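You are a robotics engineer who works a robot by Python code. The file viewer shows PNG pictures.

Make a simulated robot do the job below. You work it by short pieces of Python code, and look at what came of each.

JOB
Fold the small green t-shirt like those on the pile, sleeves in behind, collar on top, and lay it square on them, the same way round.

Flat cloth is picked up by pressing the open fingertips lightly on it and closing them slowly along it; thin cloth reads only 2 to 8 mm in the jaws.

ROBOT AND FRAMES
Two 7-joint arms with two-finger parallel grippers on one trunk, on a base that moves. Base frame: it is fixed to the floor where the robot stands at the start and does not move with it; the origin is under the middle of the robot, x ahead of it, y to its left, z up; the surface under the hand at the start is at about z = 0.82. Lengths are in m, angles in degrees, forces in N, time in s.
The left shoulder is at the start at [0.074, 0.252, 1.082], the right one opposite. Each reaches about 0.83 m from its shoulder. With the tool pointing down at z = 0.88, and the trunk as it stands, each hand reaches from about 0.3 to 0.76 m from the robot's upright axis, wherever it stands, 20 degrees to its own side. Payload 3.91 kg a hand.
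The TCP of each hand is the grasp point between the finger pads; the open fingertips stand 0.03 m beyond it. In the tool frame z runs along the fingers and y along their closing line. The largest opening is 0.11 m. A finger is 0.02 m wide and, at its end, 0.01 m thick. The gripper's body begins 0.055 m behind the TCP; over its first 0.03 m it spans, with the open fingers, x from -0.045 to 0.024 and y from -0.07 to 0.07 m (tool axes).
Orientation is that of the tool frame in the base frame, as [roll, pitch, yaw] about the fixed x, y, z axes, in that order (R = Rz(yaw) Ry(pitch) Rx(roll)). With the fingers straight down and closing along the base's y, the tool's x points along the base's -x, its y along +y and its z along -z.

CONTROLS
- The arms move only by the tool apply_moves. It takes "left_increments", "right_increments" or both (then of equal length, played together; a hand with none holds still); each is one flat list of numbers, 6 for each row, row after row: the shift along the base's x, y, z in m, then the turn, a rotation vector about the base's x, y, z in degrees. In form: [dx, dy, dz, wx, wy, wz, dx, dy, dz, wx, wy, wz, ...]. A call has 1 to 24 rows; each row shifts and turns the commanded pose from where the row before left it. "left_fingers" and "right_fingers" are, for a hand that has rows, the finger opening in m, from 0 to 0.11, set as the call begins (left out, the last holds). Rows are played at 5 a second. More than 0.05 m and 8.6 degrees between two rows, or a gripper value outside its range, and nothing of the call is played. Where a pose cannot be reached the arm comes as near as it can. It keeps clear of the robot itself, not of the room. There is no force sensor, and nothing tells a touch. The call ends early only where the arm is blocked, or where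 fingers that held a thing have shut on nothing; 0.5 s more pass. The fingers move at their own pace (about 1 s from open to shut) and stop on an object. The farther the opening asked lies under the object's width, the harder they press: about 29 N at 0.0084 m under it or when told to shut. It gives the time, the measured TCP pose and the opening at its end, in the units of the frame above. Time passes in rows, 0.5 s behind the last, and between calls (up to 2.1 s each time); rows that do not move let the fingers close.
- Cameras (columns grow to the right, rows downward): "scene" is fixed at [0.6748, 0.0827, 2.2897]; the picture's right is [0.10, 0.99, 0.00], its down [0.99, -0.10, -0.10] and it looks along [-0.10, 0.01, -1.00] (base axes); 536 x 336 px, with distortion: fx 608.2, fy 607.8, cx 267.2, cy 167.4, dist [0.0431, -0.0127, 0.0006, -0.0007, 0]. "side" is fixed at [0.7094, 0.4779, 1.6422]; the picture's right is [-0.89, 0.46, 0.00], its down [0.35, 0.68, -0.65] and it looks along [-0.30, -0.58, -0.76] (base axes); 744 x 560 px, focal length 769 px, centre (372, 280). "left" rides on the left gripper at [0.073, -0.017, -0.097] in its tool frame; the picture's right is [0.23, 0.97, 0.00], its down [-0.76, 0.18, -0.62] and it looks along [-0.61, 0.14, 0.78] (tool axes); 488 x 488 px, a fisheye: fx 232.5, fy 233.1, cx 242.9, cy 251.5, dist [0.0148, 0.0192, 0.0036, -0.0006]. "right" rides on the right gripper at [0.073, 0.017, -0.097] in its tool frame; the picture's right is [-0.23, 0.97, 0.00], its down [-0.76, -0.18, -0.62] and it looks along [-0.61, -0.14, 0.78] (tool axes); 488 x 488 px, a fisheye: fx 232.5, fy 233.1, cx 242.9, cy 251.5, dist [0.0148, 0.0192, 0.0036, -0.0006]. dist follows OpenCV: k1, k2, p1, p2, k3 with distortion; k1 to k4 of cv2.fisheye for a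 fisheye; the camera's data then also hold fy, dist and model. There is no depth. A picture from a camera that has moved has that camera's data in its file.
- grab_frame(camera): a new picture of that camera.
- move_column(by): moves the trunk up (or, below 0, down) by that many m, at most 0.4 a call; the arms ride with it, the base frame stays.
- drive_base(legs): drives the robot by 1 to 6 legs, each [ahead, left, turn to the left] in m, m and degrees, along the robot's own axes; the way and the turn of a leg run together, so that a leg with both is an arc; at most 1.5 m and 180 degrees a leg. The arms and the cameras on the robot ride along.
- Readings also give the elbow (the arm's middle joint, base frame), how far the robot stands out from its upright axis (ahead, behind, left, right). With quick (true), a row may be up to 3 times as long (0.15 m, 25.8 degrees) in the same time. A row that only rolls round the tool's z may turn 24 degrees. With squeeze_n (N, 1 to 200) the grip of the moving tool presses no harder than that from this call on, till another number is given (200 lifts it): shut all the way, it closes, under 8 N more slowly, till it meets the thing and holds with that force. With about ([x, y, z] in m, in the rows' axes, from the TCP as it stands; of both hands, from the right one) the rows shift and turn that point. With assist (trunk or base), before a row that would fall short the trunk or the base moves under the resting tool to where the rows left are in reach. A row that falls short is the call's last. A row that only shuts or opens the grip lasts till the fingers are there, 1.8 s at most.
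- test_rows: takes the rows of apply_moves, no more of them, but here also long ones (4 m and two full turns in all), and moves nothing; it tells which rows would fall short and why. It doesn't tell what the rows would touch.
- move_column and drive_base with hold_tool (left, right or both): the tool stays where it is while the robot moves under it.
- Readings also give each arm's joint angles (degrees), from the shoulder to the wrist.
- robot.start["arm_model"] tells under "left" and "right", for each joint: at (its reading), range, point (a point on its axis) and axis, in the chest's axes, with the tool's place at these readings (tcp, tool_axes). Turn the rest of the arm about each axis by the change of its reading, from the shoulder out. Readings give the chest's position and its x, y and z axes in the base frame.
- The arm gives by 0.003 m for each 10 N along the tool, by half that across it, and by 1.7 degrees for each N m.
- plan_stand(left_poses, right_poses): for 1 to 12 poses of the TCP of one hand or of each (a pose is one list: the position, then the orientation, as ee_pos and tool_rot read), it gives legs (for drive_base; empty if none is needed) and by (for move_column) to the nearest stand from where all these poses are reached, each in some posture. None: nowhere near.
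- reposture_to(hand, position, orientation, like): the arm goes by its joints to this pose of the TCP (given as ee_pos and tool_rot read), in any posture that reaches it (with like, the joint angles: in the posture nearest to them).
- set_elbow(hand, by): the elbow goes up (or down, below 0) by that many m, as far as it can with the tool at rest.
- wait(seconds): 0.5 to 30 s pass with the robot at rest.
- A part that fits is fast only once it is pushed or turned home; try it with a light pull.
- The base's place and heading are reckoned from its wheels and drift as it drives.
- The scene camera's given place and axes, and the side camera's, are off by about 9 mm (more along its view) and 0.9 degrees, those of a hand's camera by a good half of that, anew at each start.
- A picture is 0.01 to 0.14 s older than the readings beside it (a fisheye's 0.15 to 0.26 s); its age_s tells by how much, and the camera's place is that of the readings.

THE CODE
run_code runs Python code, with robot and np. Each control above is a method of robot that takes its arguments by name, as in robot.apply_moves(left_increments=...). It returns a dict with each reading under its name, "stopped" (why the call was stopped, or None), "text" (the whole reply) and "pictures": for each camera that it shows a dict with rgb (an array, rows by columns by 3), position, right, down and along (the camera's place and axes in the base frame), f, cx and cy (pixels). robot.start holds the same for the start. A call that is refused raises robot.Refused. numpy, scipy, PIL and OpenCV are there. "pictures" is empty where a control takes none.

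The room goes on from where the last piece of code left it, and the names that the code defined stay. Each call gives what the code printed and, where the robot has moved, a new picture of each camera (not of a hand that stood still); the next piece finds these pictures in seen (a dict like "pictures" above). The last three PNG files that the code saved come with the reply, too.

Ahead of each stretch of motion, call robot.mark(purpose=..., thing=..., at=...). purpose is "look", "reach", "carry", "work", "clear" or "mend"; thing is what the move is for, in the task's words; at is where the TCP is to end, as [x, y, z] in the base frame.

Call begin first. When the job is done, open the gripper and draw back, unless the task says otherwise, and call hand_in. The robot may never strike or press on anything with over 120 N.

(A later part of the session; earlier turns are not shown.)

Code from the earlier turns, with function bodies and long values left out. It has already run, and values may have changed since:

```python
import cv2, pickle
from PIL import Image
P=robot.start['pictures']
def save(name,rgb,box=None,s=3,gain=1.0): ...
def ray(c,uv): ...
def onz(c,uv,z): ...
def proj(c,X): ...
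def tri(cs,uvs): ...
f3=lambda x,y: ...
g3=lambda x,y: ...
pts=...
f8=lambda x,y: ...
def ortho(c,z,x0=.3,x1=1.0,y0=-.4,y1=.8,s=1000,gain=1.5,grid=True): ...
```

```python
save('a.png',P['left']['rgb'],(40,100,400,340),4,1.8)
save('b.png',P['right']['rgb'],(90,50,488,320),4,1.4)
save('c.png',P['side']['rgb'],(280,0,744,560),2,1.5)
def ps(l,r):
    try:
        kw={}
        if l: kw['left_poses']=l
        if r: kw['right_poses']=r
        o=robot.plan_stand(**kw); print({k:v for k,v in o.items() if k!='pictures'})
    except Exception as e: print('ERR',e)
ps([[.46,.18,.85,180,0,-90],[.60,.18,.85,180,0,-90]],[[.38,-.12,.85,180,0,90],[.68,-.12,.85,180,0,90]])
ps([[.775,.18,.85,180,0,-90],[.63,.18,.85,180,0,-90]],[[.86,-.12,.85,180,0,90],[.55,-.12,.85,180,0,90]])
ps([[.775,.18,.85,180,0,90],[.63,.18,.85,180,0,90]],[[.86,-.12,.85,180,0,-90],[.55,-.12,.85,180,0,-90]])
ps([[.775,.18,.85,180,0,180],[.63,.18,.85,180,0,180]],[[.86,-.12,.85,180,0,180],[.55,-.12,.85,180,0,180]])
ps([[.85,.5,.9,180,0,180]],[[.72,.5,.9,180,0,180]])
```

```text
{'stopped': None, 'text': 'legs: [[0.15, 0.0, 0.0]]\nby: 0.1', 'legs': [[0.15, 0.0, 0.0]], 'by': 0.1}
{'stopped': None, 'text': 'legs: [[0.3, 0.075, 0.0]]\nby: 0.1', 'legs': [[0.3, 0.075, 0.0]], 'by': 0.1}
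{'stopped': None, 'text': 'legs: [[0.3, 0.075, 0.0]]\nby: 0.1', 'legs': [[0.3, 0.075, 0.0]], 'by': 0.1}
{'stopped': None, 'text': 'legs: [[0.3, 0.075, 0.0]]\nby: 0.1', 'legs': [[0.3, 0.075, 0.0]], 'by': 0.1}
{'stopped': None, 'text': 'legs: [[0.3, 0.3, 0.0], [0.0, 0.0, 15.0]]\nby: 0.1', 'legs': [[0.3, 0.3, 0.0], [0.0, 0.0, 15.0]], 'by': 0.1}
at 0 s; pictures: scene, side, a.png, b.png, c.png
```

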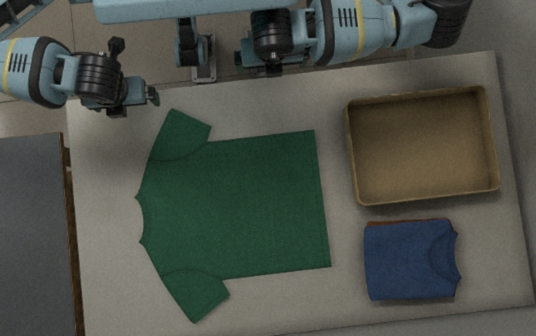

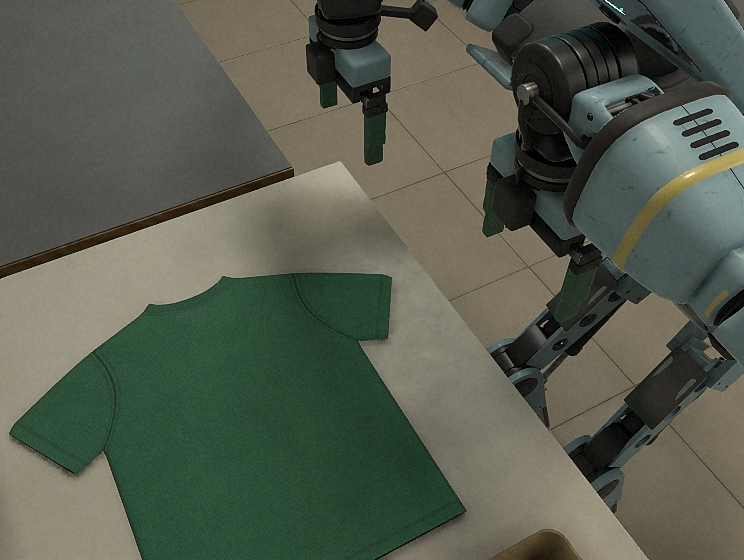

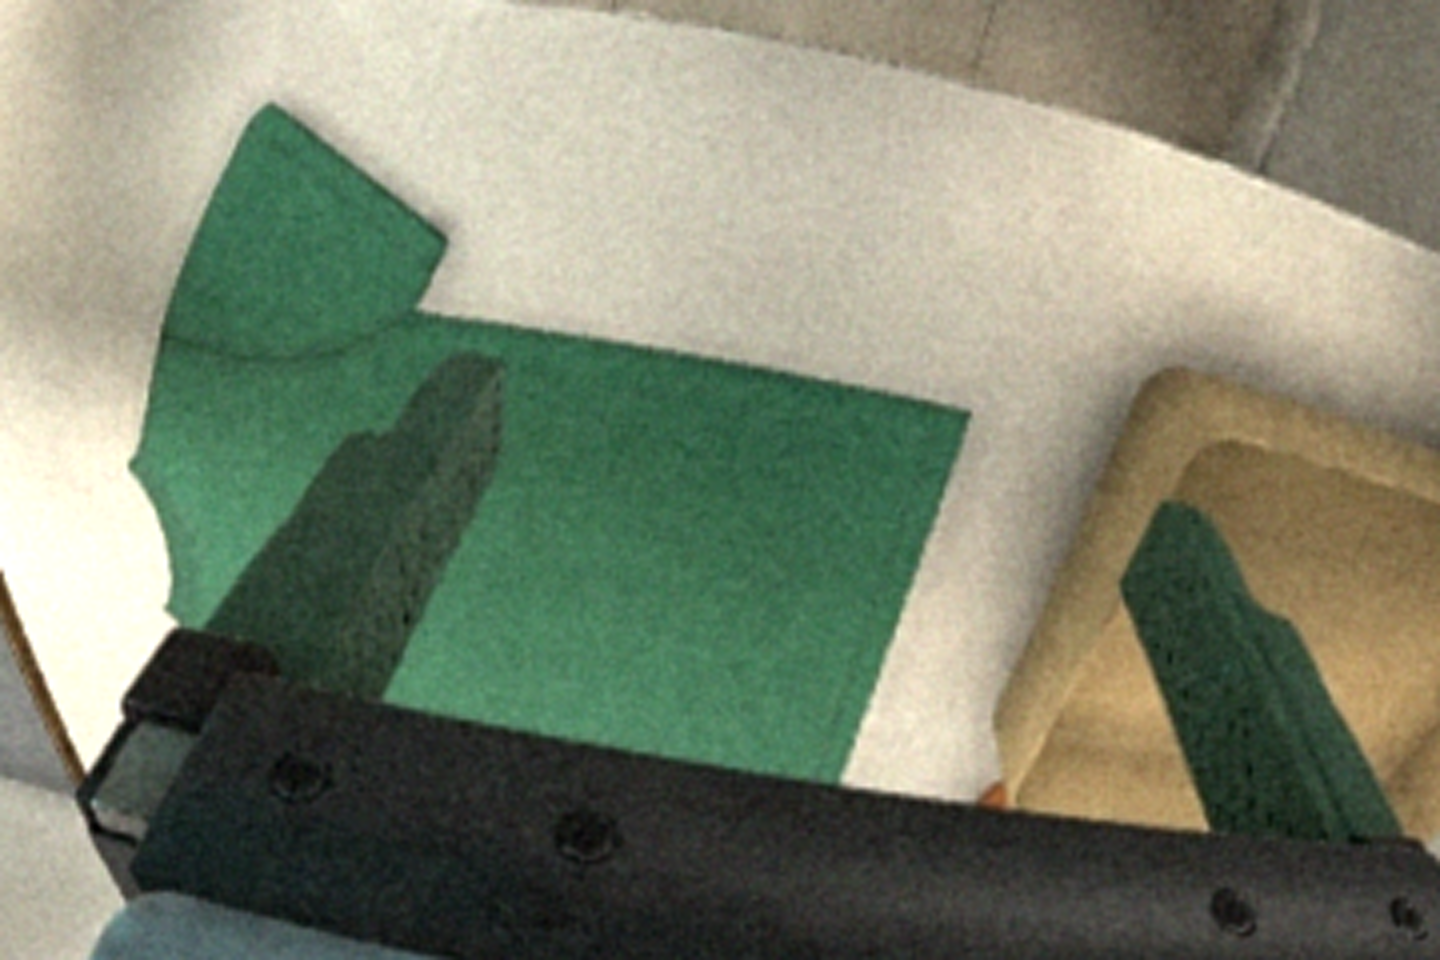

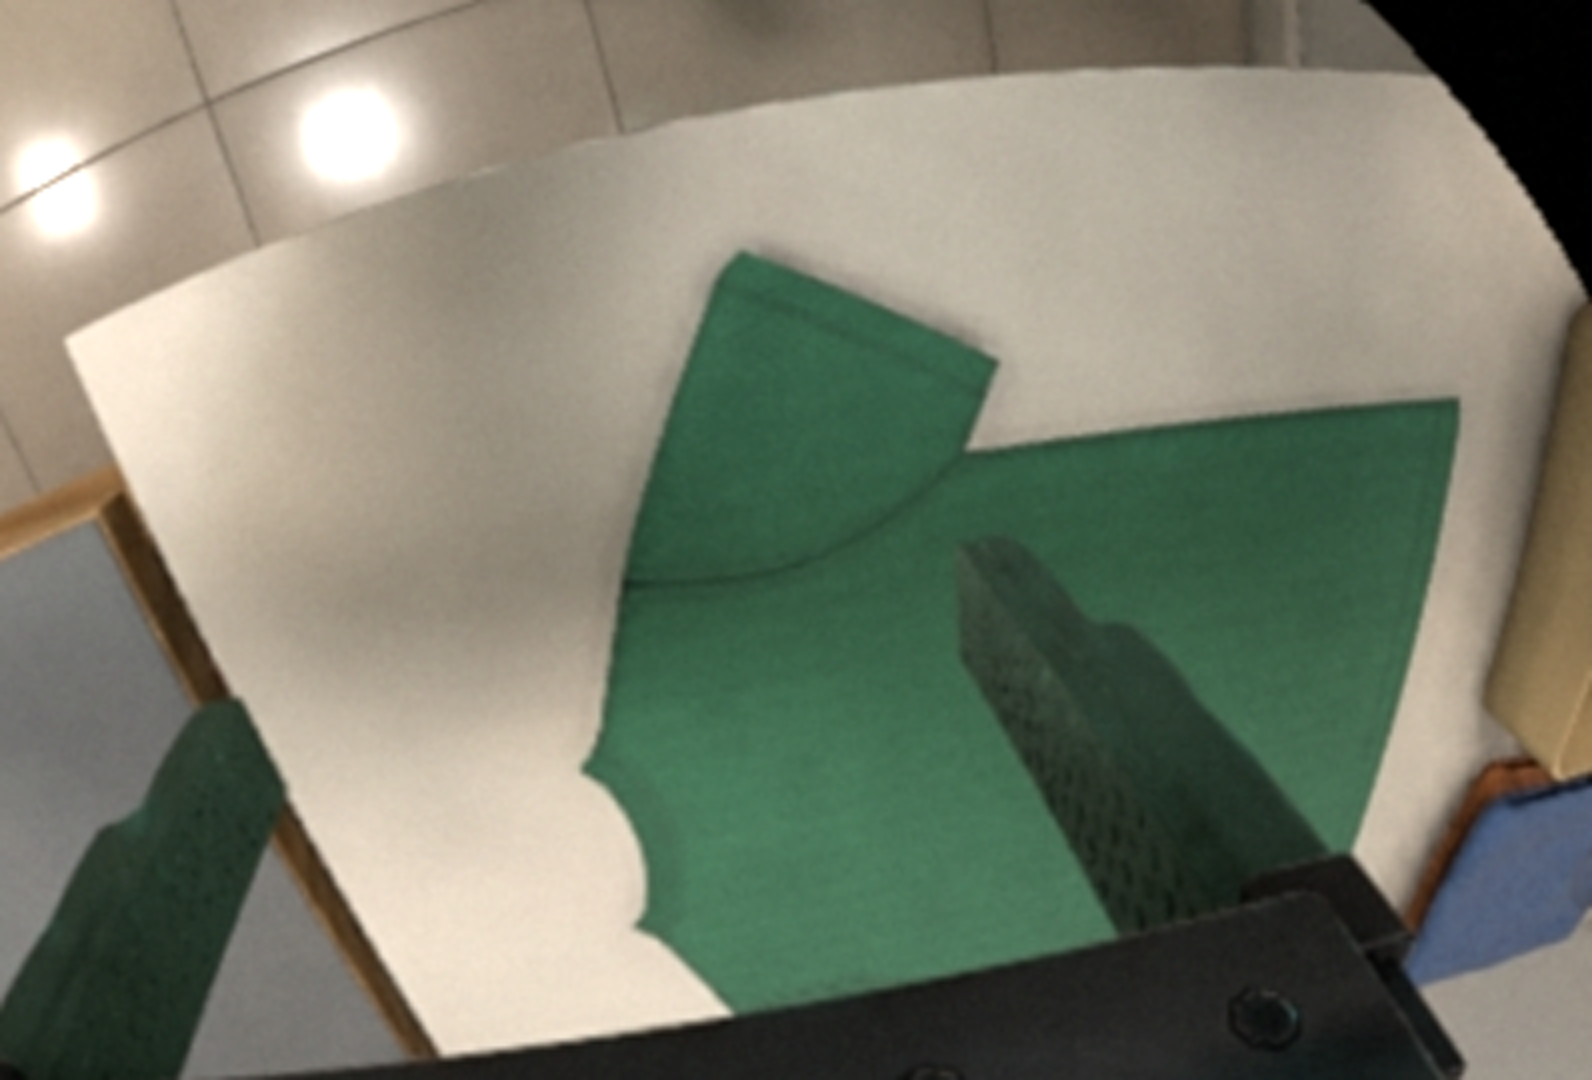

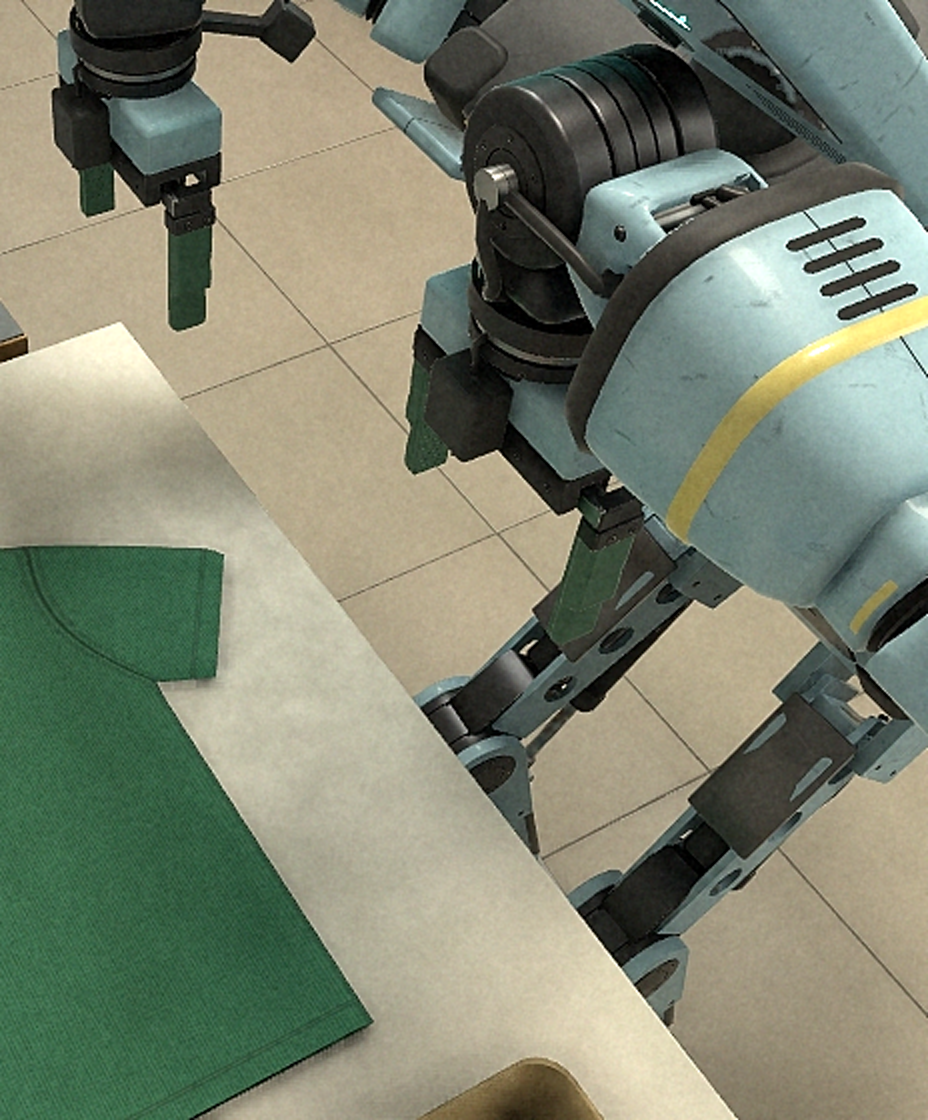

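```python
from scipy.spatial.transform import Rotation as Rot
from scipy.optimize import least_squares
def RR(rpy): return Rot.from_euler('xyz',rpy,degrees=True).as_matrix()
S=robot.start
L4=lambda x,y:((x+.5)/4-.5+40,(y+.5)/4-.5+100)
R4=lambda x,y:((x+.5)/4-.5+90,(y+.5)/4-.5+50)
C2=lambda x,y:((x+.5)/2-.5+280,(y+.5)/2-.5)
obs=[]
for k,(a,b) in pts.items():
    obs.append((k,'scene',a))
    if b: obs.append((k,'side',b))
for k,p in dict(slN_out=(272,101),slN_in=(449,240),pitN=(416,310),hemN=(972,412),colN=(128,465),colF=(164,611),shN=(162,333)).items(): obs.append((k,'left',L4(*p)))
for k,p in dict(slN_out=(742,250),slN_in=(1000,361),pitN=(966,452),hemN=(1459,397),colN=(581,768),colF=(635,927),shN=(624,581),tab=(66,342)).items(): obs.append((k,'right',R4(*p)))
obs.append(('tab','side',C2(121,322)))
def toolpt(h,p,s=S): return np.array(s[h+'_ee_pos'])+RR(s[h+'_tool_rot'])@np.array(p)
fobs=[('left',toolpt('left',(.01,.055,.03)),L4(1163,503)),('left',toolpt('left',(-.01,.055,.03)),L4(1120,580)),
('left',toolpt('left',(.01,-.055,.03)),L4(502,360)),('left',toolpt('left',(-.01,-.055,.03)),L4(500,455)),
('right',toolpt('right',(.01,.055,.03)),R4(955,543)),('right',toolpt('right',(-.01,.055,.03)),R4(962,657)),
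('right',toolpt('right',(.01,-.055,.03)),R4(241,700)),('right',toolpt('right',(-.01,-.055,.03)),R4(287,787))]
for c,X,uv in fobs: print(c,proj(P[c],X)[0],np.array(uv))
sobs=[(toolpt('right',(0,.065,.03)),C2(190,328)),(toolpt('right',(0,-.055,.03)),C2(98,213)),(toolpt('left',(0,-.055,.03)),C2(428,468)),(toolpt('left',(0,.065,.03)),C2(574,640))]
for X,uv in sobs: print('side',proj(P['side'],X)[0],np.array(uv))
def adj(c,d):
    c=dict(c); M=np.stack([c['right'],c['down'],c['along']],1)
    M2=M@Rot.from_rotvec(d[3:]).as_matrix()
    c['position']=c['position']+M@d[:3]; c['right'],c['down'],c['along']=M2.T
    return c
names=list(pts)+['tab']; cams=['scene','side','left','right']
def res(v):
    D={c:v[i*6:i*6+6] for i,c in enumerate(cams)}; C={c:adj(P[c],D[c]) for c in cams}
    z=v[24]; X={n:np.r_[v[25+2*i:27+2*i],z-(.005 if n=='tab' else 0)] for i,n in enumerate(names)}
    r=[]
    for n,c,uv in obs: r+=list((proj(C[c],X[n])[0]-uv)/.5)
    for c,Xf,uv in fobs: r+=list((proj(C[c],Xf)[0]-uv)/2.5)
    for Xf,uv in sobs: r+=list((proj(C['side'],Xf)[0]-uv)/3)
    for c in cams:
        k=1 if c in('scene','side') else .6
        r+=list(D[c][:3]/(np.array([.005,.005,.008])*k))+list(D[c][3:]/np.radians(.55*k))
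    r.append((z-.825)/.008)
    return np.array(r)
v0=np.r_[np.zeros(24),.825,np.concatenate([onz(P['scene'],pts[n][0],.825)[0,:2] for n in pts]),.31,-.39]
o=least_squares(res,v0,x_scale=.01);v=o.x
cov=np.linalg.inv(o.jac.T@o.jac);sd=np.sqrt(np.diag(cov))
print('cost',o.cost,'z',v[24],sd[24])
DC={c:v[i*6:i*6+6] for i,c in enumerate(cams)}
for c in cams: print(c,DC[c][:3],np.degrees(DC[c][3:]))
SH={n:v[25+2*i:27+2*i] for i,n in enumerate(names)}
for i,n in enumerate(names): print(n,SH[n],sd[25+2*i:27+2*i])
cam=lambda n,src:adj(src[n],DC[n])
print(tri([cam('scene',P),cam('right',P)],[f8(250,848),R4(1412,984)]))
print(tri([cam('scene',P),cam('right',P)],[f8(205,255),R4(1498,797)]))
print(tri([cam('scene',P),cam('right',P)],[f8(230,210),R4(1490,765)]))
print(tri([cam('scene',P),cam('left',P),cam('side',P)],[f3(1042,312),L4(1205,450),C2(540,1060)]))
```

```text
left [325.8749 223.1578] [330.375 225.375]
left [314.4617 246.2365] [319.625 244.625]
left [158.9844 188.6453] [165.125 189.625]
left [157.8963 216.1571] [164.625 213.375]
right [327.7248 187.65  ] [328.375 185.375]
right [328.8163 215.4178] [330.125 213.875]
right [159.6472 222.6392] [149.875 224.625]
right [171.158  245.9283] [161.375 246.375]
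side [380.4531 164.3829] [374.75 163.75]
side [335.734  107.6063] [328.75 106.25]
side [498.3657 236.715 ] [493.75 233.75]
side [571.139  320.8109] [566.75 319.75]
cost 19.047285611824236 z 0.8249652290472659 0.001873569521577593
scene [-0.0012 -0.0015 -0.0021] [ 0.1623 -0.4468  0.0137]
side [0.0042 0.0008 0.0045] [-0.0738  0.0612 -0.1204]
left [-0.0031  0.0011 -0.0029] [ 0.2277 -0.2244  0.2193]
right [ 0.002  -0.0008  0.0086] [0.1537 0.3802 0.3252]
colN [ 0.5658 -0.2401] [0.0016 0.0015]
colF [ 0.6725 -0.2385] [0.002  0.0016]
shN [ 0.4783 -0.2002] [0.0014 0.0013]
shF [ 0.7596 -0.1935] [0.0022 0.0018]
slN_out [ 0.3577 -0.1306] [0.0011 0.0011]
slN_in [ 0.4129 -0.0399] [0.0011 0.001 ]
pitN [ 0.4489 -0.0544] [0.0012 0.001 ]
slF_out [ 0.8777 -0.123 ] [0.0026 0.002 ]
slF_in [ 0.8191 -0.0346] [0.0024 0.0017]
pitF [ 0.7837 -0.0488] [0.0022 0.0017]
hemN [0.446  0.2075] [0.0014 0.0014]
hemF [0.7782 0.2127] [0.0027 0.0022]
tab [ 0.3132 -0.3895] [0.0016 0.0021]
(array([0.8603, 0.2943, 0.859 ]), [array([ 1.3, -1.4]), array([-1.2,  0.8])])
(array([0.691 , 0.3018, 0.8516]), [array([ 0.7, -1. ]), array([-0.8,  0.7])])
(array([0.6812, 0.3118, 0.831 ]), [array([-0.1,  0.1]), array([ 0.1, -0.1])])
(array([0.4051, 0.2858, 0.8944]), [array([ 0.1, -0.2]), array([ 0., -0.]), array([-0.5, -0.1])])
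at 0 s; pictures: none, as the robot has not moved
```

```python
AM=S['arm_model']
def fk(h,q,ch):
    m=AM[h]; R=np.eye(3); t=np.zeros(3); pts_=[]
    for i in range(7):
        a=np.array(m['axis'][i]);a=a/np.linalg.norm(a);p=np.array(m['point'][i])
        pts_.append(R@p+t)
        Ri=Rot.from_rotvec(a*np.radians(q[i]-m['at'][i])).as_matrix()
        t=t+R@(p-Ri@p); R=R@Ri
    cp,cR=ch
    return cp+cR@(R@np.array(m['tcp'])+t), cR@R@np.array(m['tool_axes']).T, [cp+cR@p for p in pts_]
def chest(s): return np.array(s['chest position']),np.array(s['chest axes']).T
def ik(h,p,R,ch,q0):
    m=AM[h];lo,hi=np.array(m['range']).T
    def f(q):
        pp,Rr,_=fk(h,q,ch)
        return np.r_[(pp-p)*1000,Rot.from_matrix(Rr@R.T).as_rotvec()*200,(q-q0)*.004]
    o=least_squares(f,np.clip(q0,lo+2.1,hi-2.1),bounds=(lo+2,hi-2),max_nfev=60)
    return o.x,np.linalg.norm(o.fun[:6])
def ori(yaw,tx=0,ty=0):
    # yaw: heading of tool x (camera side); then tilt about base x, y
    return Rot.from_rotvec(np.radians([tx,ty,0])).as_matrix()@RR([180,0,yaw])
ch0=chest(S)
print(fk('left',S['left_joint angles'],ch0)[:2])
def chain(h,poses,dx,dy=0,dz=0,q=None,ch=None):
    ch=ch or ch0
    q=np.array(AM[h]['at']) if q is None else q
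    for p,R in poses:
        q,e=ik(h,np.array(p),R,(ch[0]+[dx,dy,dz],ch[1]),q)
        print('  ',h,np.round(p,3),'err %.1f'%e,np.round(q),'elbow',np.round(fk(h,q,(ch[0]+[dx,dy,dz],ch[1]))[2][3],2))
    return q
for dx in (0.06,.12):
  for yaw in (90,-90):
    print(dx,yaw)
    mid=135 if yaw==90 else -135
    chain('right',[((.38,-.15,.95),ori(mid)),((.375,-.12,.85),ori(yaw)),((.53,-.12,1.0),ori(yaw)),((.69,-.12,.86),ori(yaw,0,20))],dx)
    chain('left',[((.40,.15,.95),ori(mid)),((.455,.19,.85),ori(yaw)),((.53,.19,.93),ori(yaw)),((.60,.19,.86),ori(yaw,0,20))],dx)
for dx in (0.2,.25):
  for yaw in (90,-90):
    print(dx,yaw)
    mid=135 if yaw==90 else -135
    chain('right',[((.7,-.15,.95),ori(mid)),((.865,-.12,.85),ori(yaw)),((.70,-.12,1.0),ori(yaw)),((.55,-.12,.86),ori(yaw,0,-30))],dx)
    chain('left',[((.7,.15,.95),ori(mid)),((.775,.19,.85),ori(yaw)),((.70,.19,.93),ori(yaw)),((.63,.19,.86),ori(yaw,0,-30))],dx)
```

```text
(array([0.3488, 0.1137, 1.1101]), array([[-1.    , -0.0058,  0.0054],
       [-0.0058,  1.    , -0.0044],
       [-0.0054, -0.0045, -1.    ]]))
0.06 90
   right [ 0.38 -0.15  0.95] err 0.0 [143.  43. -99. 141. -75.  82. -39.] elbow [ 0.38 -0.46  1.18]
   right [ 0.375 -0.12   0.85 ] err 0.0 [ 128.   34. -107.  140.  -96.   77.   15.] elbow [ 0.42 -0.42  1.11]
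   right [ 0.53 -0.12  1.  ] err 0.0 [138.  33. -93. 107. -74.  92. -16.] elbow [ 0.42 -0.41  1.17]
   right [ 0.69 -0.12  0.86] err 0.0 [119.   1. -97.  27. -76. 103. -64.] elbow [ 0.47 -0.23  1.06]
   left [0.4  0.15 0.95] err 0.0 [133.  43. -90. 137. 102. -89.  49.] elbow [0.39 0.46 1.14]
   left [0.455 0.19  0.85 ] err 0.0 [ 124.   49. -102.  129.   85.  -81.  -10.] elbow [0.37 0.48 1.09]
   left [0.53 0.19 0.93] err 0.0 [131.  45. -95. 113.  97. -89. -22.] elbow [0.39 0.46 1.12]
   left [0.6  0.19 0.86] err 0.0 [120.  30. -96.  78. 105. -97. -43.] elbow [0.44 0.39 1.07]
0.06 -90
   right [ 0.38 -0.15  0.95] err 0.0 [ 136.   43.  -92.  141.  -77.   87. -128.] elbow [ 0.39 -0.46  1.15]
   right [ 0.375 -0.12   0.85 ] err 0.0 [ 130.   34. -109.  140.  -95.   75. -165.] elbow [ 0.42 -0.41  1.12]
   right [ 0.53 -0.12  1.  ] err 63.2 [ 118.   28.  -67.  114.  -87.  113. -170.] elbow [ 0.44 -0.38  1.08]
   right [ 0.69 -0.12  0.86] err 162.6 [ 135.   21. -117.   94.  -90.   65. -170.] elbow [ 0.45 -0.35  1.14]
   left [0.4  0.15 0.95] err 0.0 [139.  43. -97. 137. 104. -84. 138.] elbow [0.38 0.46 1.16]
   left [0.455 0.19  0.85 ] err 0.0 [119.  49. -97. 129.  84. -85. 170.] elbow [0.37 0.49 1.07]
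   left [0.53 0.19 0.93] err 0.0 [127.  45. -90. 113.  95. -92. 159.] elbow [0.39 0.46 1.11]
   left [0.6  0.19 0.86] err 0.0 [118.  30. -92.  78. 103. -99. 138.] elbow [0.44 0.39 1.06]
0.12 90
   right [ 0.38 -0.15  0.95] err 34.4 [109.  32. -63. 142. -74. 112. -24.] elbow [ 0.49 -0.41  1.03]
   right [ 0.375 -0.12   0.85 ] err 27.9 [  90.   28.  -74.  142. -101.  113.   19.] elbow [ 0.46 -0.38  0.93]
   right [ 0.53 -0.12  1.  ] err 0.0 [115.  31. -63. 119. -82. 113.  -2.] elbow [ 0.49 -0.4   1.07]
   right [ 0.69 -0.12  0.86] err 0.0 [109.  16. -75.  63. -91. 109. -42.] elbow [ 0.52 -0.31  1.02]
   left [0.4  0.15 0.95] err 21.5 [ 168.   32. -122.  142.  119.  -62.   44.] elbow [0.41 0.41 1.29]
   left [0.455 0.19  0.85 ] err 0.0 [ 154.   39. -136.  141.   89.  -56.    2.] elbow [0.43 0.45 1.21]
   left [0.53 0.19 0.93] err 0.0 [ 159.   41. -127.  126.  108.  -67.  -18.] elbow [0.41 0.45 1.23]
   left [0.6  0.19 0.86] err 0.0 [ 139.   32. -124.   95.  122.  -77.  -40.] elbow [0.48 0.41 1.16]
0.12 -90
   right [ 0.38 -0.15  0.95] err 34.3 [ 107.   32.  -62.  142.  -74.  113. -113.] elbow [ 0.49 -0.4   1.02]
   right [ 0.375 -0.12   0.85 ] err 27.7 [  90.   28.  -74.  142. -101.  113. -161.] elbow [ 0.46 -0.38  0.93]
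   right [ 0.53 -0.12  1.  ] err 31.3 [ 117.   30.  -64.  122.  -82.  113. -170.] elbow [ 0.5  -0.39  1.07]
   right [ 0.69 -0.12  0.86] err 137.3 [ 122.   26.  -97.   98.  -90.   85. -170.] elbow [ 0.51 -0.37  1.09]
   left [0.4  0.15 0.95] err 21.5 [ 168.   32. -122.  142.  119.  -62.  134.] elbow [0.41 0.41 1.29]
   left [0.455 0.19  0.85 ] err 17.8 [ 162.   33. -145.  138.  100.  -46.  170.] elbow [0.43 0.42 1.25]
   left [0.53 0.19 0.93] err 0.0 [ 166.   37. -135.  126.  113.  -60.  159.] elbow [0.41 0.43 1.26]
   left [0.6  0.19 0.86] err 0.0 [ 144.   28. -132.   95.  127.  -73.  137.] elbow [0.48 0.39 1.18]
0.2 90
   right [ 0.7  -0.15  0.95] err 0.0 [ 137.   35. -101.  104.  -77.   85.  -68.] elbow [ 0.55 -0.42  1.16]
   right [ 0.865 -0.12   0.85 ] err 0.0 [ 123.   10. -105.   49.  -79.   80.  -52.] elbow [ 0.61 -0.28  1.09]
   right [ 0.7  -0.12  1.  ] err 0.0 [ 143.   30. -100.  100.  -71.   88.  -22.] elbow [ 0.56 -0.39  1.19]
   right [ 0.55 -0.12  0.86] err 27.4 [ 102.   30.  -87.  142. -130.  111.   15.] elbow [ 0.56 -0.39  0.98]
   left [0.7  0.15 0.95] err 0.0 [132.  36. -95. 104.  99. -90.  23.] elbow [0.56 0.42 1.14]
   left [0.775 0.19  0.85 ] err 0.0 [ 122.   34. -100.   87.   92.  -81.  -37.] elbow [0.57 0.41 1.09]
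   left [0.7  0.19 0.93] err 0.0 [131.  42. -96. 106.  97. -88. -26.] elbow [0.54 0.45 1.13]
   left [0.63 0.19 0.86] err 0.0 [ 118.   51. -101.  140.   49.  -84.    3.] elbow [0.5  0.49 1.07]
0.2 -90
   right [ 0.7  -0.15  0.95] err 0.0 [ 134.   36.  -96.  104.  -80.   89. -158.] elbow [ 0.55 -0.42  1.14]
   right [ 0.865 -0.12   0.85 ] err 116.0 [ 147.    9. -145.   93.  -98.   34. -170.] elbow [ 0.58 -0.29  1.21]
   right [ 0.7  -0.12  1.  ] err 79.0 [ 118.   27.  -68.  110.  -90.  113. -170.] elbow [ 0.58 -0.38  1.08]
   right [ 0.55 -0.12  0.86] err 27.3 [  98.   30.  -84.  142. -132.  113. -167.] elbow [ 0.56 -0.39  0.97]
   left [0.7  0.15 0.95] err 0.0 [135.  36. -98. 104. 101. -87. 112.] elbow [0.55 0.42 1.15]
   left [0.775 0.19  0.85 ] err 0.0 [ 126.   33. -104.   87.   95.  -78.  142.] elbow [0.57 0.41 1.1 ]
   left [0.7  0.19 0.93] err 0.0 [ 135.   42. -101.  106.   99.  -85.  153.] elbow [0.54 0.45 1.14]
   left [0.63 0.19 0.86] err 0.0 [ 90.  50. -70. 140.  44. -98. 170.] elbow [0.48 0.49 0.97]
0.25 90
   right [ 0.7  -0.15  0.95] err 0.0 [ 139.   39. -101.  115.  -77.   85.  -60.] elbow [ 0.59 -0.44  1.16]
   right [ 0.865 -0.12   0.85 ] err 0.0 [ 125.   19. -106.   70.  -81.   78.  -40.] elbow [ 0.65 -0.33  1.1 ]
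   right [ 0.7  -0.12  1.  ] err 0.0 [145.  33. -99. 111. -70.  87. -15.] elbow [ 0.59 -0.41  1.2 ]
   right [ 0.55 -0.12  0.86] err 55.0 [ 109.   20.  -96.  142. -121.  113.   31.] elbow [ 0.64 -0.34  1.01]
   left [0.7  0.15 0.95] err 0.0 [133.  39. -94. 115. 100. -90.  31.] elbow [0.59 0.44 1.14]
   left [0.775 0.19  0.85 ] err 0.0 [ 123.   39. -100.  100.   90.  -81.  -29.] elbow [0.6  0.44 1.09]
   left [0.7  0.19 0.93] err 0.0 [132.  46. -96. 118.  97. -88. -19.] elbow [0.57 0.47 1.13]
   left [0.63 0.19 0.86] err 31.1 [  86.   46.  -67.  142.   47. -106.   -8.] elbow [0.54 0.47 0.95]
0.25 -90
   right [ 0.7  -0.15  0.95] err 0.0 [ 134.   39.  -96.  115.  -79.   88. -150.] elbow [ 0.59 -0.44  1.14]
   right [ 0.865 -0.12   0.85 ] err 98.6 [ 150.   10. -145.  100.  -95.   35. -170.] elbow [ 0.62 -0.29  1.22]
   right [ 0.7  -0.12  1.  ] err 52.6 [ 117.   28.  -66.  117.  -85.  113. -170.] elbow [ 0.63 -0.39  1.08]
   right [ 0.55 -0.12  0.86] err 54.9 [ 109.   20.  -96.  142. -121.  113. -149.] elbow [ 0.64 -0.34  1.01]
   left [0.7  0.15 0.95] err 0.0 [137.  39. -99. 115. 102. -86. 120.] elbow [0.59 0.44 1.15]
   left [0.775 0.19  0.85 ] err 0.0 [ 127.   39. -106.  100.   93.  -78.  151.] elbow [0.6  0.44 1.1 ]
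   left [0.7  0.19 0.93] err 0.0 [ 137.   46. -102.  118.   99.  -84.  161.] elbow [0.57 0.47 1.15]
   left [0.63 0.19 0.86] err 31.0 [  75.   42.  -55.  142.   42. -113.  164.] elbow [0.52 0.45 0.9 ]
at 0 s; pictures: none, as the robot has not moved
```

```python
from scipy.spatial.transform import Slerp
from scipy.interpolate import PchipInterpolator
CMD={}; ST={}
def sync(s):
    for h in('left','right'): CMD[h]=(np.array(s[h+'_ee_pos'],float),RR(s[h+'_tool_rot']))
def show(s):
    ST['s']=s
    print('t',s.get('time_s'),'stopped',s['stopped'],'base',s.get('robot x, y, heading'),'chest',s.get('chest position'))
    for h in('left','right'):
        if h+'_ee_pos' in s: print(' ',h,s[h+'_ee_pos'],s[h+'_tool_rot'],'w',s[h+'_width'],'meas-cmd mm',np.round((np.array(s[h+'_ee_pos'])-CMD[h][0])*1000,1),'q',np.round(s[h+'_joint angles']))
def rows(h,poses):
    p,R=CMD[h];out=[]
    for p2,R2 in poses:
        p2=np.array(p2,float)
        out+=list(p2-p)+list(np.degrees(Rot.from_matrix(R2@R.T).as_rotvec())); p,R=p2,R2
    return [float(x) for x in out]
def path(h,wps,n,ease=True,ts=None):
    W=[CMD[h]]+[(np.array(p,float),R) for p,R in wps]
    if ts is None:
        d=[max(np.linalg.norm(b[0]-a[0])/.05,np.degrees(Rot.from_matrix(b[1]@a[1].T).magnitude())/8.6,1e-3) for a,b in zip(W,W[1:])]
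        ts=np.r_[0,np.cumsum(d)]/np.sum(d)
    u=np.arange(1,n+1)/n
    if ease: u=.6*u+.4*(.5-.5*np.cos(np.pi*u))
    u=np.clip(u,0,ts[-1])
    pp=PchipInterpolator(ts,np.array([w[0] for w in W]))(u)
    Rs=Slerp(ts,Rot.from_matrix([w[1] for w in W]))(u).as_matrix()
    return list(zip(pp,Rs))
def kwrows(L,R):
    kw={}
    if L: kw['left_increments']=rows('left',L)
    if R: kw['right_increments']=rows('right',R)
    return kw
def test(L=None,R=None):
    kw=kwrows(L,R)
    for k,v in kw.items():
        a=np.array(v).reshape(-1,6);print(k,len(a),'max step %.3f m %.1f deg'%(np.linalg.norm(a[:,:3],axis=1).max(),np.linalg.norm(a[:,3:],axis=1).max()))
    print(robot.test_rows(**kw)['text'])
def go(L=None,R=None,lf=None,rf=None,quiet=False,**k):
    kw=kwrows(L,R)
    if lf is not None: kw['left_fingers']=float(lf)
    if rf is not None: kw['right_fingers']=float(rf)
    s=robot.apply_moves(**kw,**k)
    if L: CMD['left']=(np.array(L[-1][0],float),L[-1][1])
    if R: CMD['right']=(np.array(R[-1][0],float),R[-1][1])
    ST['s']=s
    if not quiet or s['stopped']: show(s)
    if s['stopped']: print(s['text'])
    return s
robot.mark(purpose='reach',thing='green t-shirt, near sleeve and hem corner',at=[0.385,-0.122,0.885])
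s=robot.drive_base(legs=[[0.06,0,0]]); sync(s); show(s); print(s['text'])
```

```text
t 1.3 stopped None base [0.0619, -0.0001, -0.1] chest [0.1179, -0.0002, 1.0928]
  left [0.4099, 0.1136, 1.1098] [-179.7, 0.3, -179.7] w 0.11 meas-cmd mm [0. 0. 0.] q [152.  34. -81. 119. 125. -99.  90.]
  right [0.4487, -0.188, 1.081] [-179.8, 0.3, 180.0] w 0.11 meas-cmd mm [0. 0. 0.] q [ 151.   47.  -88.  120.  -61.   99. -104.]
time_s: 1.3
left_ee_pos: [0.4099, 0.1136, 1.1098]
left_tool_rot: [-179.7, 0.3, -179.7]
left_width: 0.11
left_joint angles: [151.5, 34.3, -81.1, 119.3, 124.9, -98.8, 90.2]
left_elbow: [0.383, 0.4151, 1.2348]
right_ee_pos: [0.4487, -0.188, 1.081]
right_tool_rot: [-179.8, 0.3, 180.0]
right_width: 0.11
right_joint angles: [150.7, 46.7, -88.3, 120.4, -60.7, 99.4, -103.6]
right_elbow: [0.3512, -0.4741, 1.2069]
trunk travel left (down, up): [-0.346, 0.168]
robot x, y, heading: [0.0619, -0.0001, -0.1]
stands out: [0.44, 0.31, 0.48, 0.54]
chest position: [0.1179, -0.0002, 1.0928]
chest axes: [[0.8569, 0.0001, -0.5155], [-0.0002, 1.0, 0.0], [0.5155, 0.0001, 0.8569]]
at 1 s; pictures: scene, right, left, side
```

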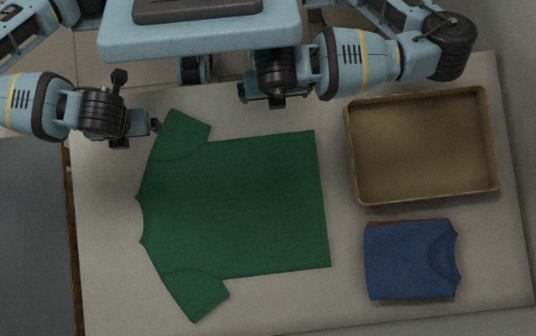

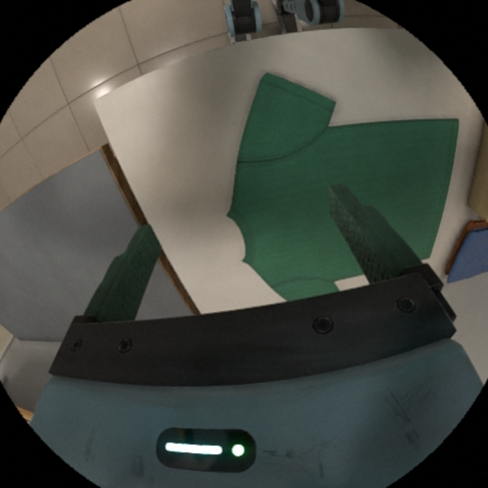

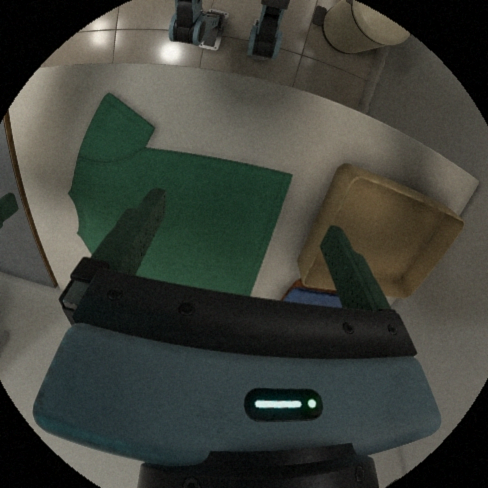

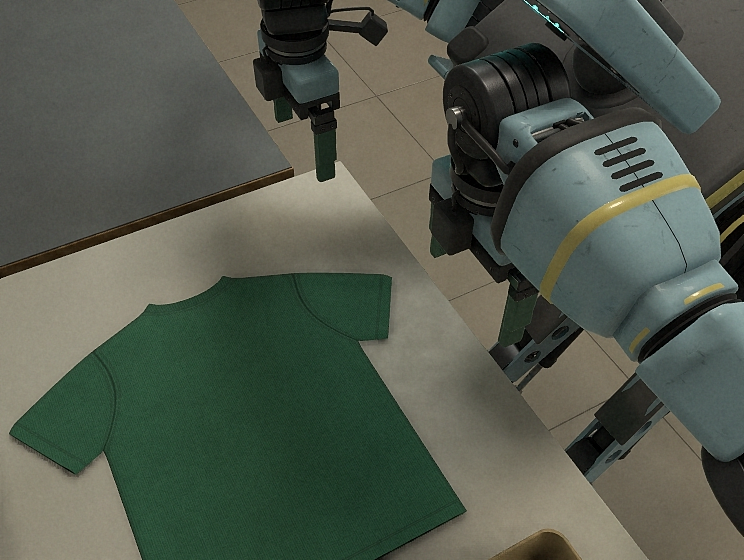

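```python
L=path('left',[((.46,.175,.94),ori(100)),((.4675,.183,.875),ori(90))],14)
R=path('right',[((.40,-.135,.94),ori(100)),((.386,-.124,.875),ori(90))],14)
test(L,R)
L2=L+[((.4675,.183,.85),ori(90)),((.485,.183,.85),ori(90)),((.52,.183,.89),ori(90,0,8)),((.57,.183,.86),ori(90,0,30))]
R2=R+[((.386,-.124,.85),ori(90)),((.403,-.124,.85),ori(90)),((.52,-.124,.97),ori(90,0,8)),((.66,-.124,.86),ori(90,0,25))]
test(L2,R2)
```

```text
left_increments 14 max step 0.030 m 8.0 deg
right_increments 14 max step 0.031 m 8.0 deg
every row is in reach
left_increments 18 max step 0.058 m 22.0 deg
right_increments 18 max step 0.178 m 17.0 deg
every row is in reach
at 1 s; pictures: scene, side
```

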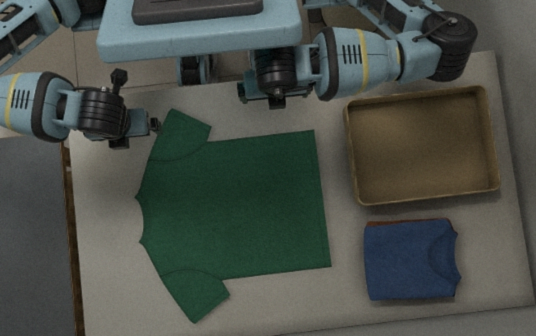

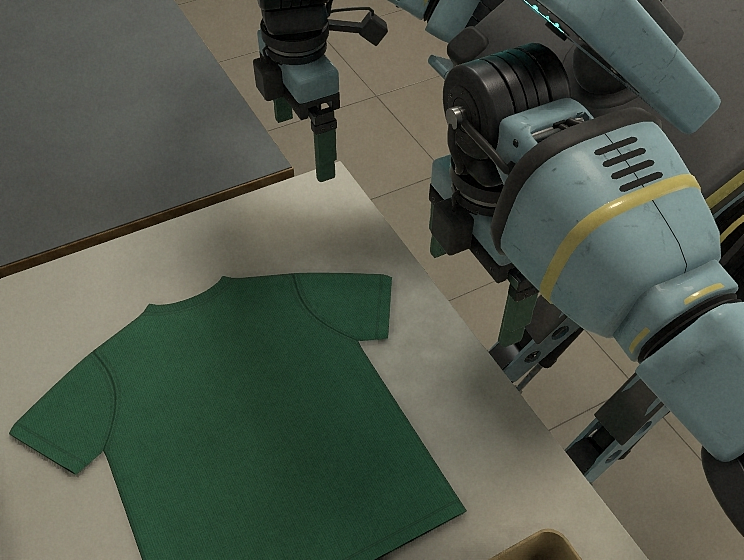

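```python
robot.mark(purpose='reach',thing='green t-shirt, near sleeve tip and near hem corner',at=[0.386,-0.124,0.85])
s=go(L,R,lf=.036,rf=.036)
def view(s=None,z=.825,box=(.3,.95,-.35,.35),sc=1300):
    src=s['pictures'] if s else seen
    Image.fromarray(ortho(cam('side',src),z,*box,s=sc)).save('a.png')
    Image.fromarray(ortho(cam('scene',src),z,*box,s=sc)).save('b.png')
def hands(src,box=(120,100,380,330),s=3,name='c.png'):
    ims=[cv2.resize(np.clip(src[h]['rgb'][box[1]:box[3],box[0]:box[2]]*g,0,255).astype(np.uint8),None,fx=s,fy=s,interpolation=cv2.INTER_CUBIC) for h,g in(('left',1.8),('right',1.4)) if h in src]
    Image.fromarray(np.hstack(ims)).save(name)
print(s['pictures'].keys())
hands(s['pictures'])
```

```text
t 4.6 stopped None base [0.0622, -0.0001, -0.1] chest [0.117, -0.0003, 1.0927]
  left [0.467, 0.1833, 0.8752] [-179.9, 0.0, 89.9] w 0.0362 meas-cmd mm [-0.5  0.3  0.2] q [116.  48. -88. 127.  87. -91. -11.]
  right [0.3849, -0.1237, 0.8753] [-180.0, 0.3, 89.9] w 0.0362 meas-cmd mm [-1.1  0.3  0.3] q [ 142.   33. -114.  139.  -88.   69.   12.]
dict_keys([])
Traceback (most recent call last):
  File "code8", line 12, in <module>
    hands(s['pictures'])
    ~~~~~^^^^^^^^^^^^^^^
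  File "code8", line 10, in hands
    Image.fromarray(np.hstack(ims)).save(name)
                    ~~~~~~~~~^^^^^
ValueError: need at least one array to concatenate
at 5 s; pictures: scene, right, left, side
```

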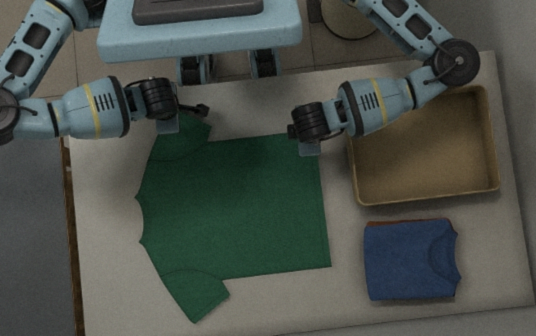

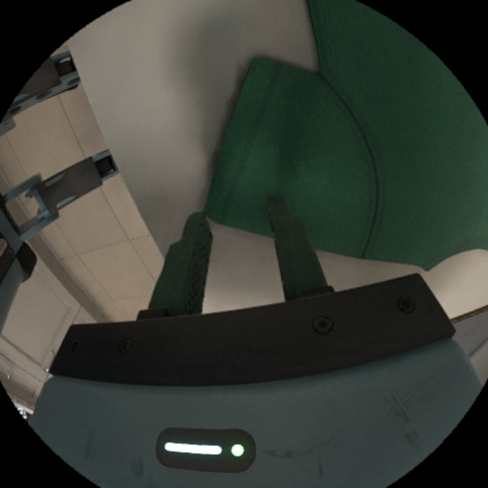

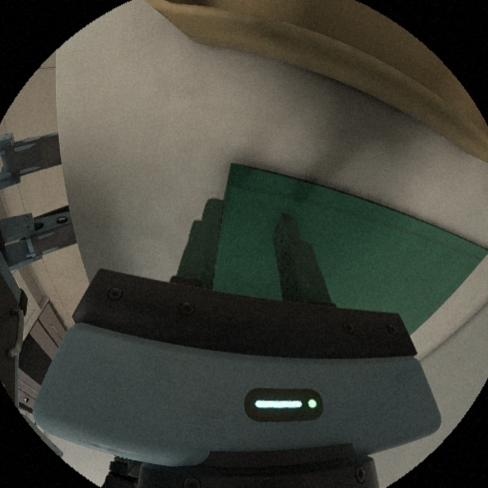

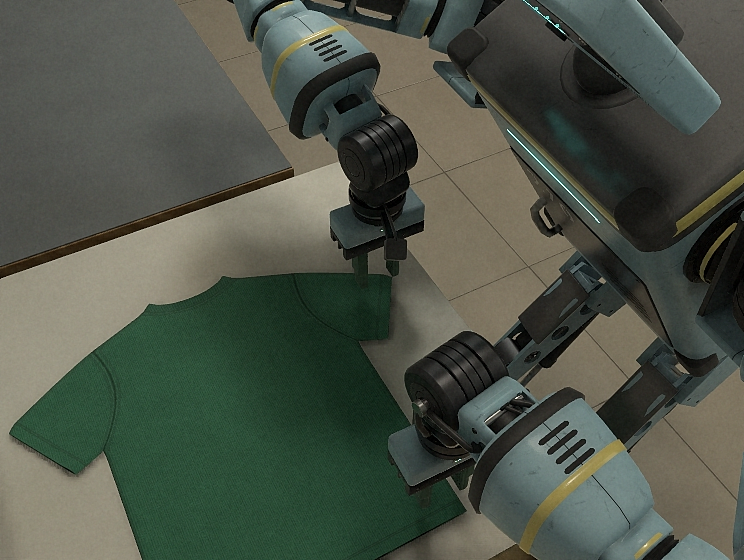

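```python
def overlay(src,s,zl=.825,box=(130,120,370,300),k=4,name='c.png',hs=('left','right')):
    ims=[]
    for h in hs:
        g=2.0 if h=='left' else 1.7
        c=cam(h,src);im=cv2.resize(np.clip(c['rgb'][box[1]:box[3],box[0]:box[2]]*g,0,255).astype(np.uint8),None,fx=k,fy=k,interpolation=cv2.INTER_CUBIC)
        w=s[h+'_width']/2
        for sg in(1,-1):
            Q=np.array([toolpt(h,(a,sg*b,.03),s) for a,b in((.01,w),(.01,w+.01),(-.01,w+.01),(-.01,w))])
            for col,QQ in(((255,255,0),Q),((255,0,0),np.c_[Q[:,:2],np.full(4,zl)])):
                p=(proj(c,QQ)-box[:2]+.5)*k-.5
                cv2.polylines(im,[np.round(p).astype(np.int32)],True,col,1)
        ims.append(im)
    Image.fromarray(np.hstack(ims)).save(name)
overlay(seen,s)
P1=seen
print(tri([cam('left',seen),cam('side',seen)],[(231,163),pts['hemN'][1]]), onz(cam('left',seen),(231,163),.825))
print(tri([cam('right',seen),cam('side',seen)],[(253.5,56),pts['slN_in'][1]]), onz(cam('right',seen),(253.5,56),.825))
print(tri([cam('right',seen),cam('side',seen)],[(204,214),pts['slN_out'][1]]), onz(cam('right',seen),(204,214),.825))
save('a.png',seen['side']['rgb'],(310,190,450,350),6,1.8)
```

```text
(array([0.4484, 0.2116, 0.8322]), [array([-0.3,  2.2]), array([0.8, 1.2])]) [[0.4484 0.2109 0.825 ]]
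(array([ 0.4147, -0.0374,  0.8302]), [array([-0.5, -0.2]), array([-0.2, -0. ])]) [[ 0.4154 -0.0369  0.825 ]]
(array([ 0.3663, -0.1164,  0.8449]), [array([-0.5, -0.1]), array([-0.2, -0. ])]) [[ 0.3605 -0.1265  0.825 ]]
at 5 s; pictures: c.png, a.png
```

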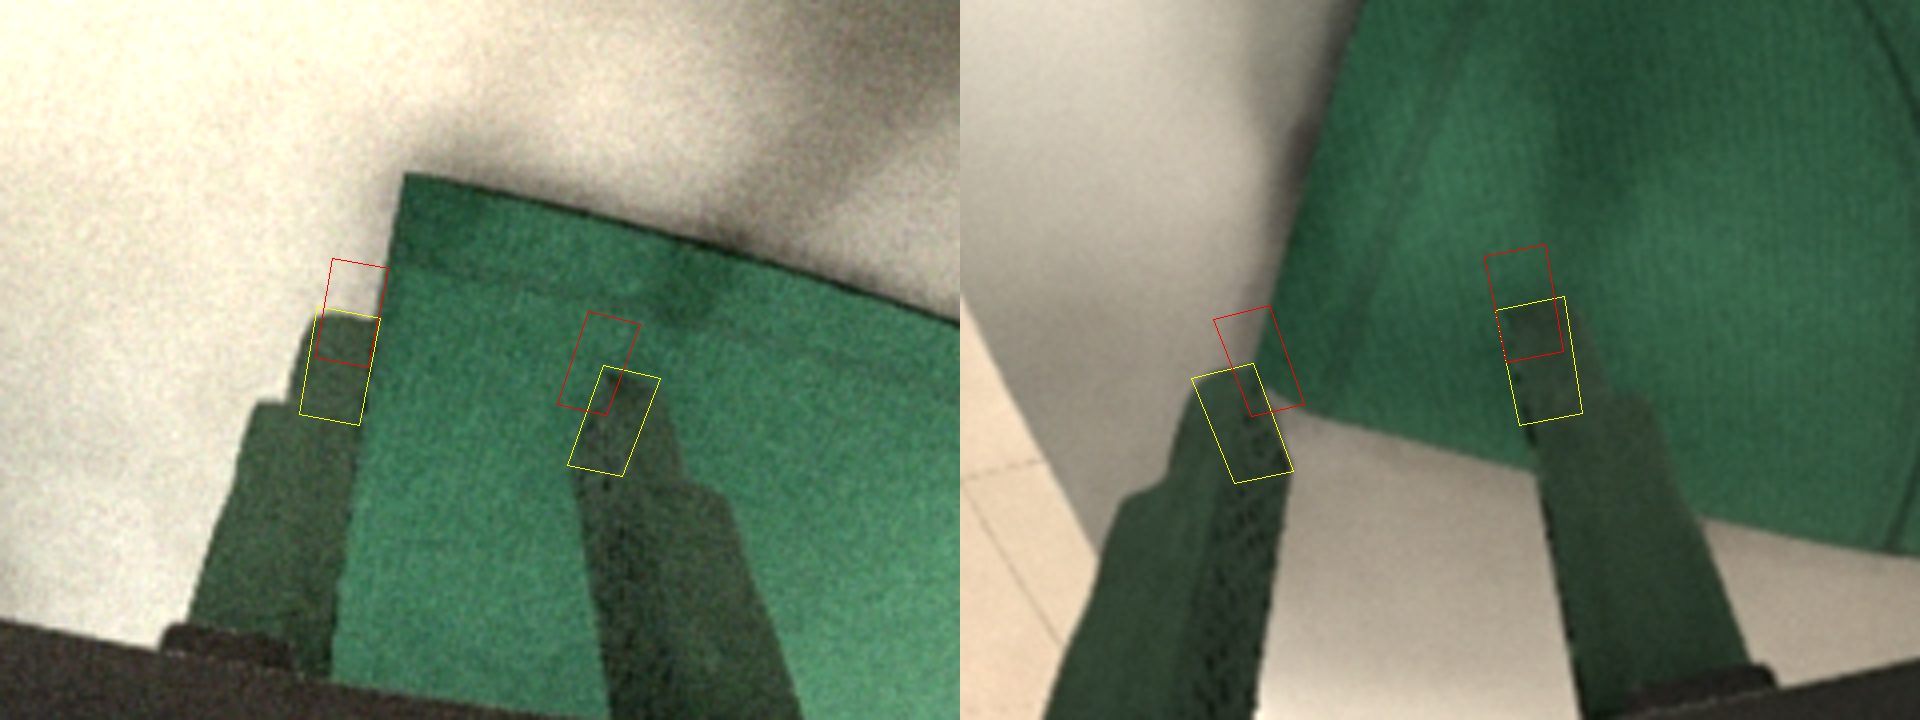

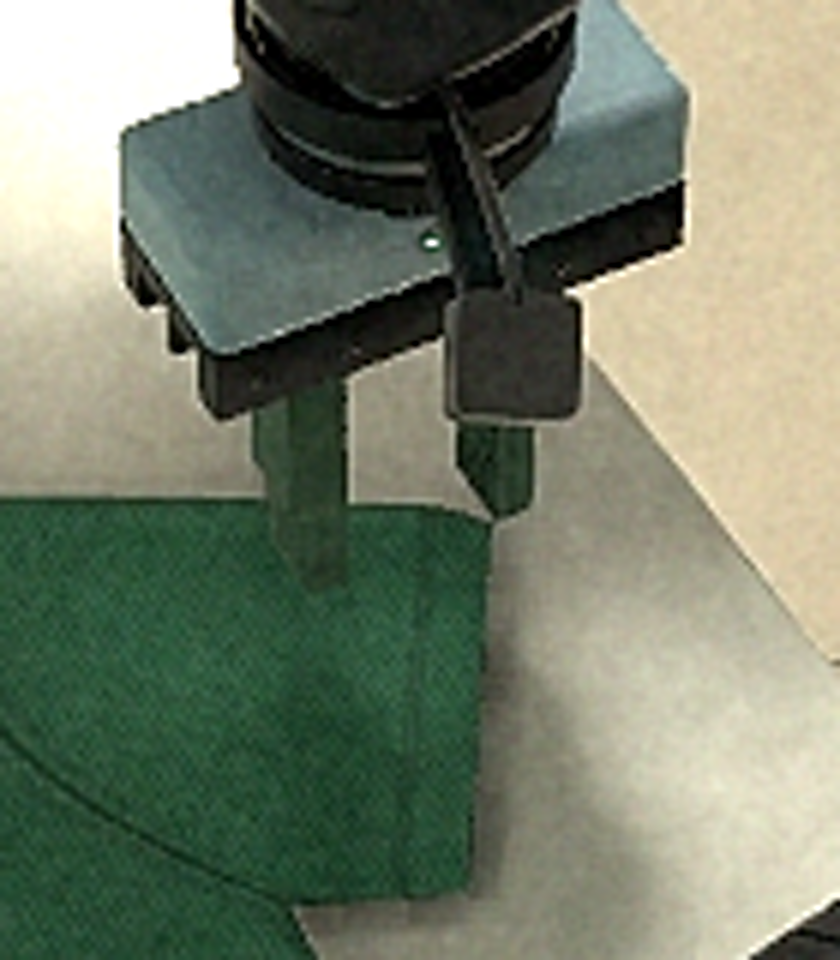

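```python
L=path('left',[((.472,.186,.862),ori(90)),((.4725,.186,.852),ori(90))],4)
R=path('right',[((.390,-.120,.862),ori(90)),((.3905,-.120,.852),ori(90))],4)
s=go(L,R)
def grab(*ns):
    out={}
    for n in ns or ('scene','side','left','right'):
        r=robot.grab_frame(camera=n); out[n]=r['pictures'][n]
    return out
G=grab(); overlay(G,s); save('a.png',G['side']['rgb'],(310,190,450,350),6,1.8)
```

```text
t 5.7 stopped None base [0.0621, -0.0002, -0.1] chest [0.1162, -0.0003, 1.0929]
  left [0.4717, 0.1863, 0.8542] [179.9, 0.0, 90.1] w 0.0362 meas-cmd mm [-0.8  0.3  2.2] q [114.  48. -89. 126.  83. -89. -12.]
  right [0.3896, -0.1204, 0.8561] [179.8, 0.2, 90.0] w 0.0362 meas-cmd mm [-0.9 -0.4  4.1] q [ 139.   32. -116.  137.  -91.   68.   12.]
at 6 s; pictures: scene, right, left, side, c.png, a.png
```

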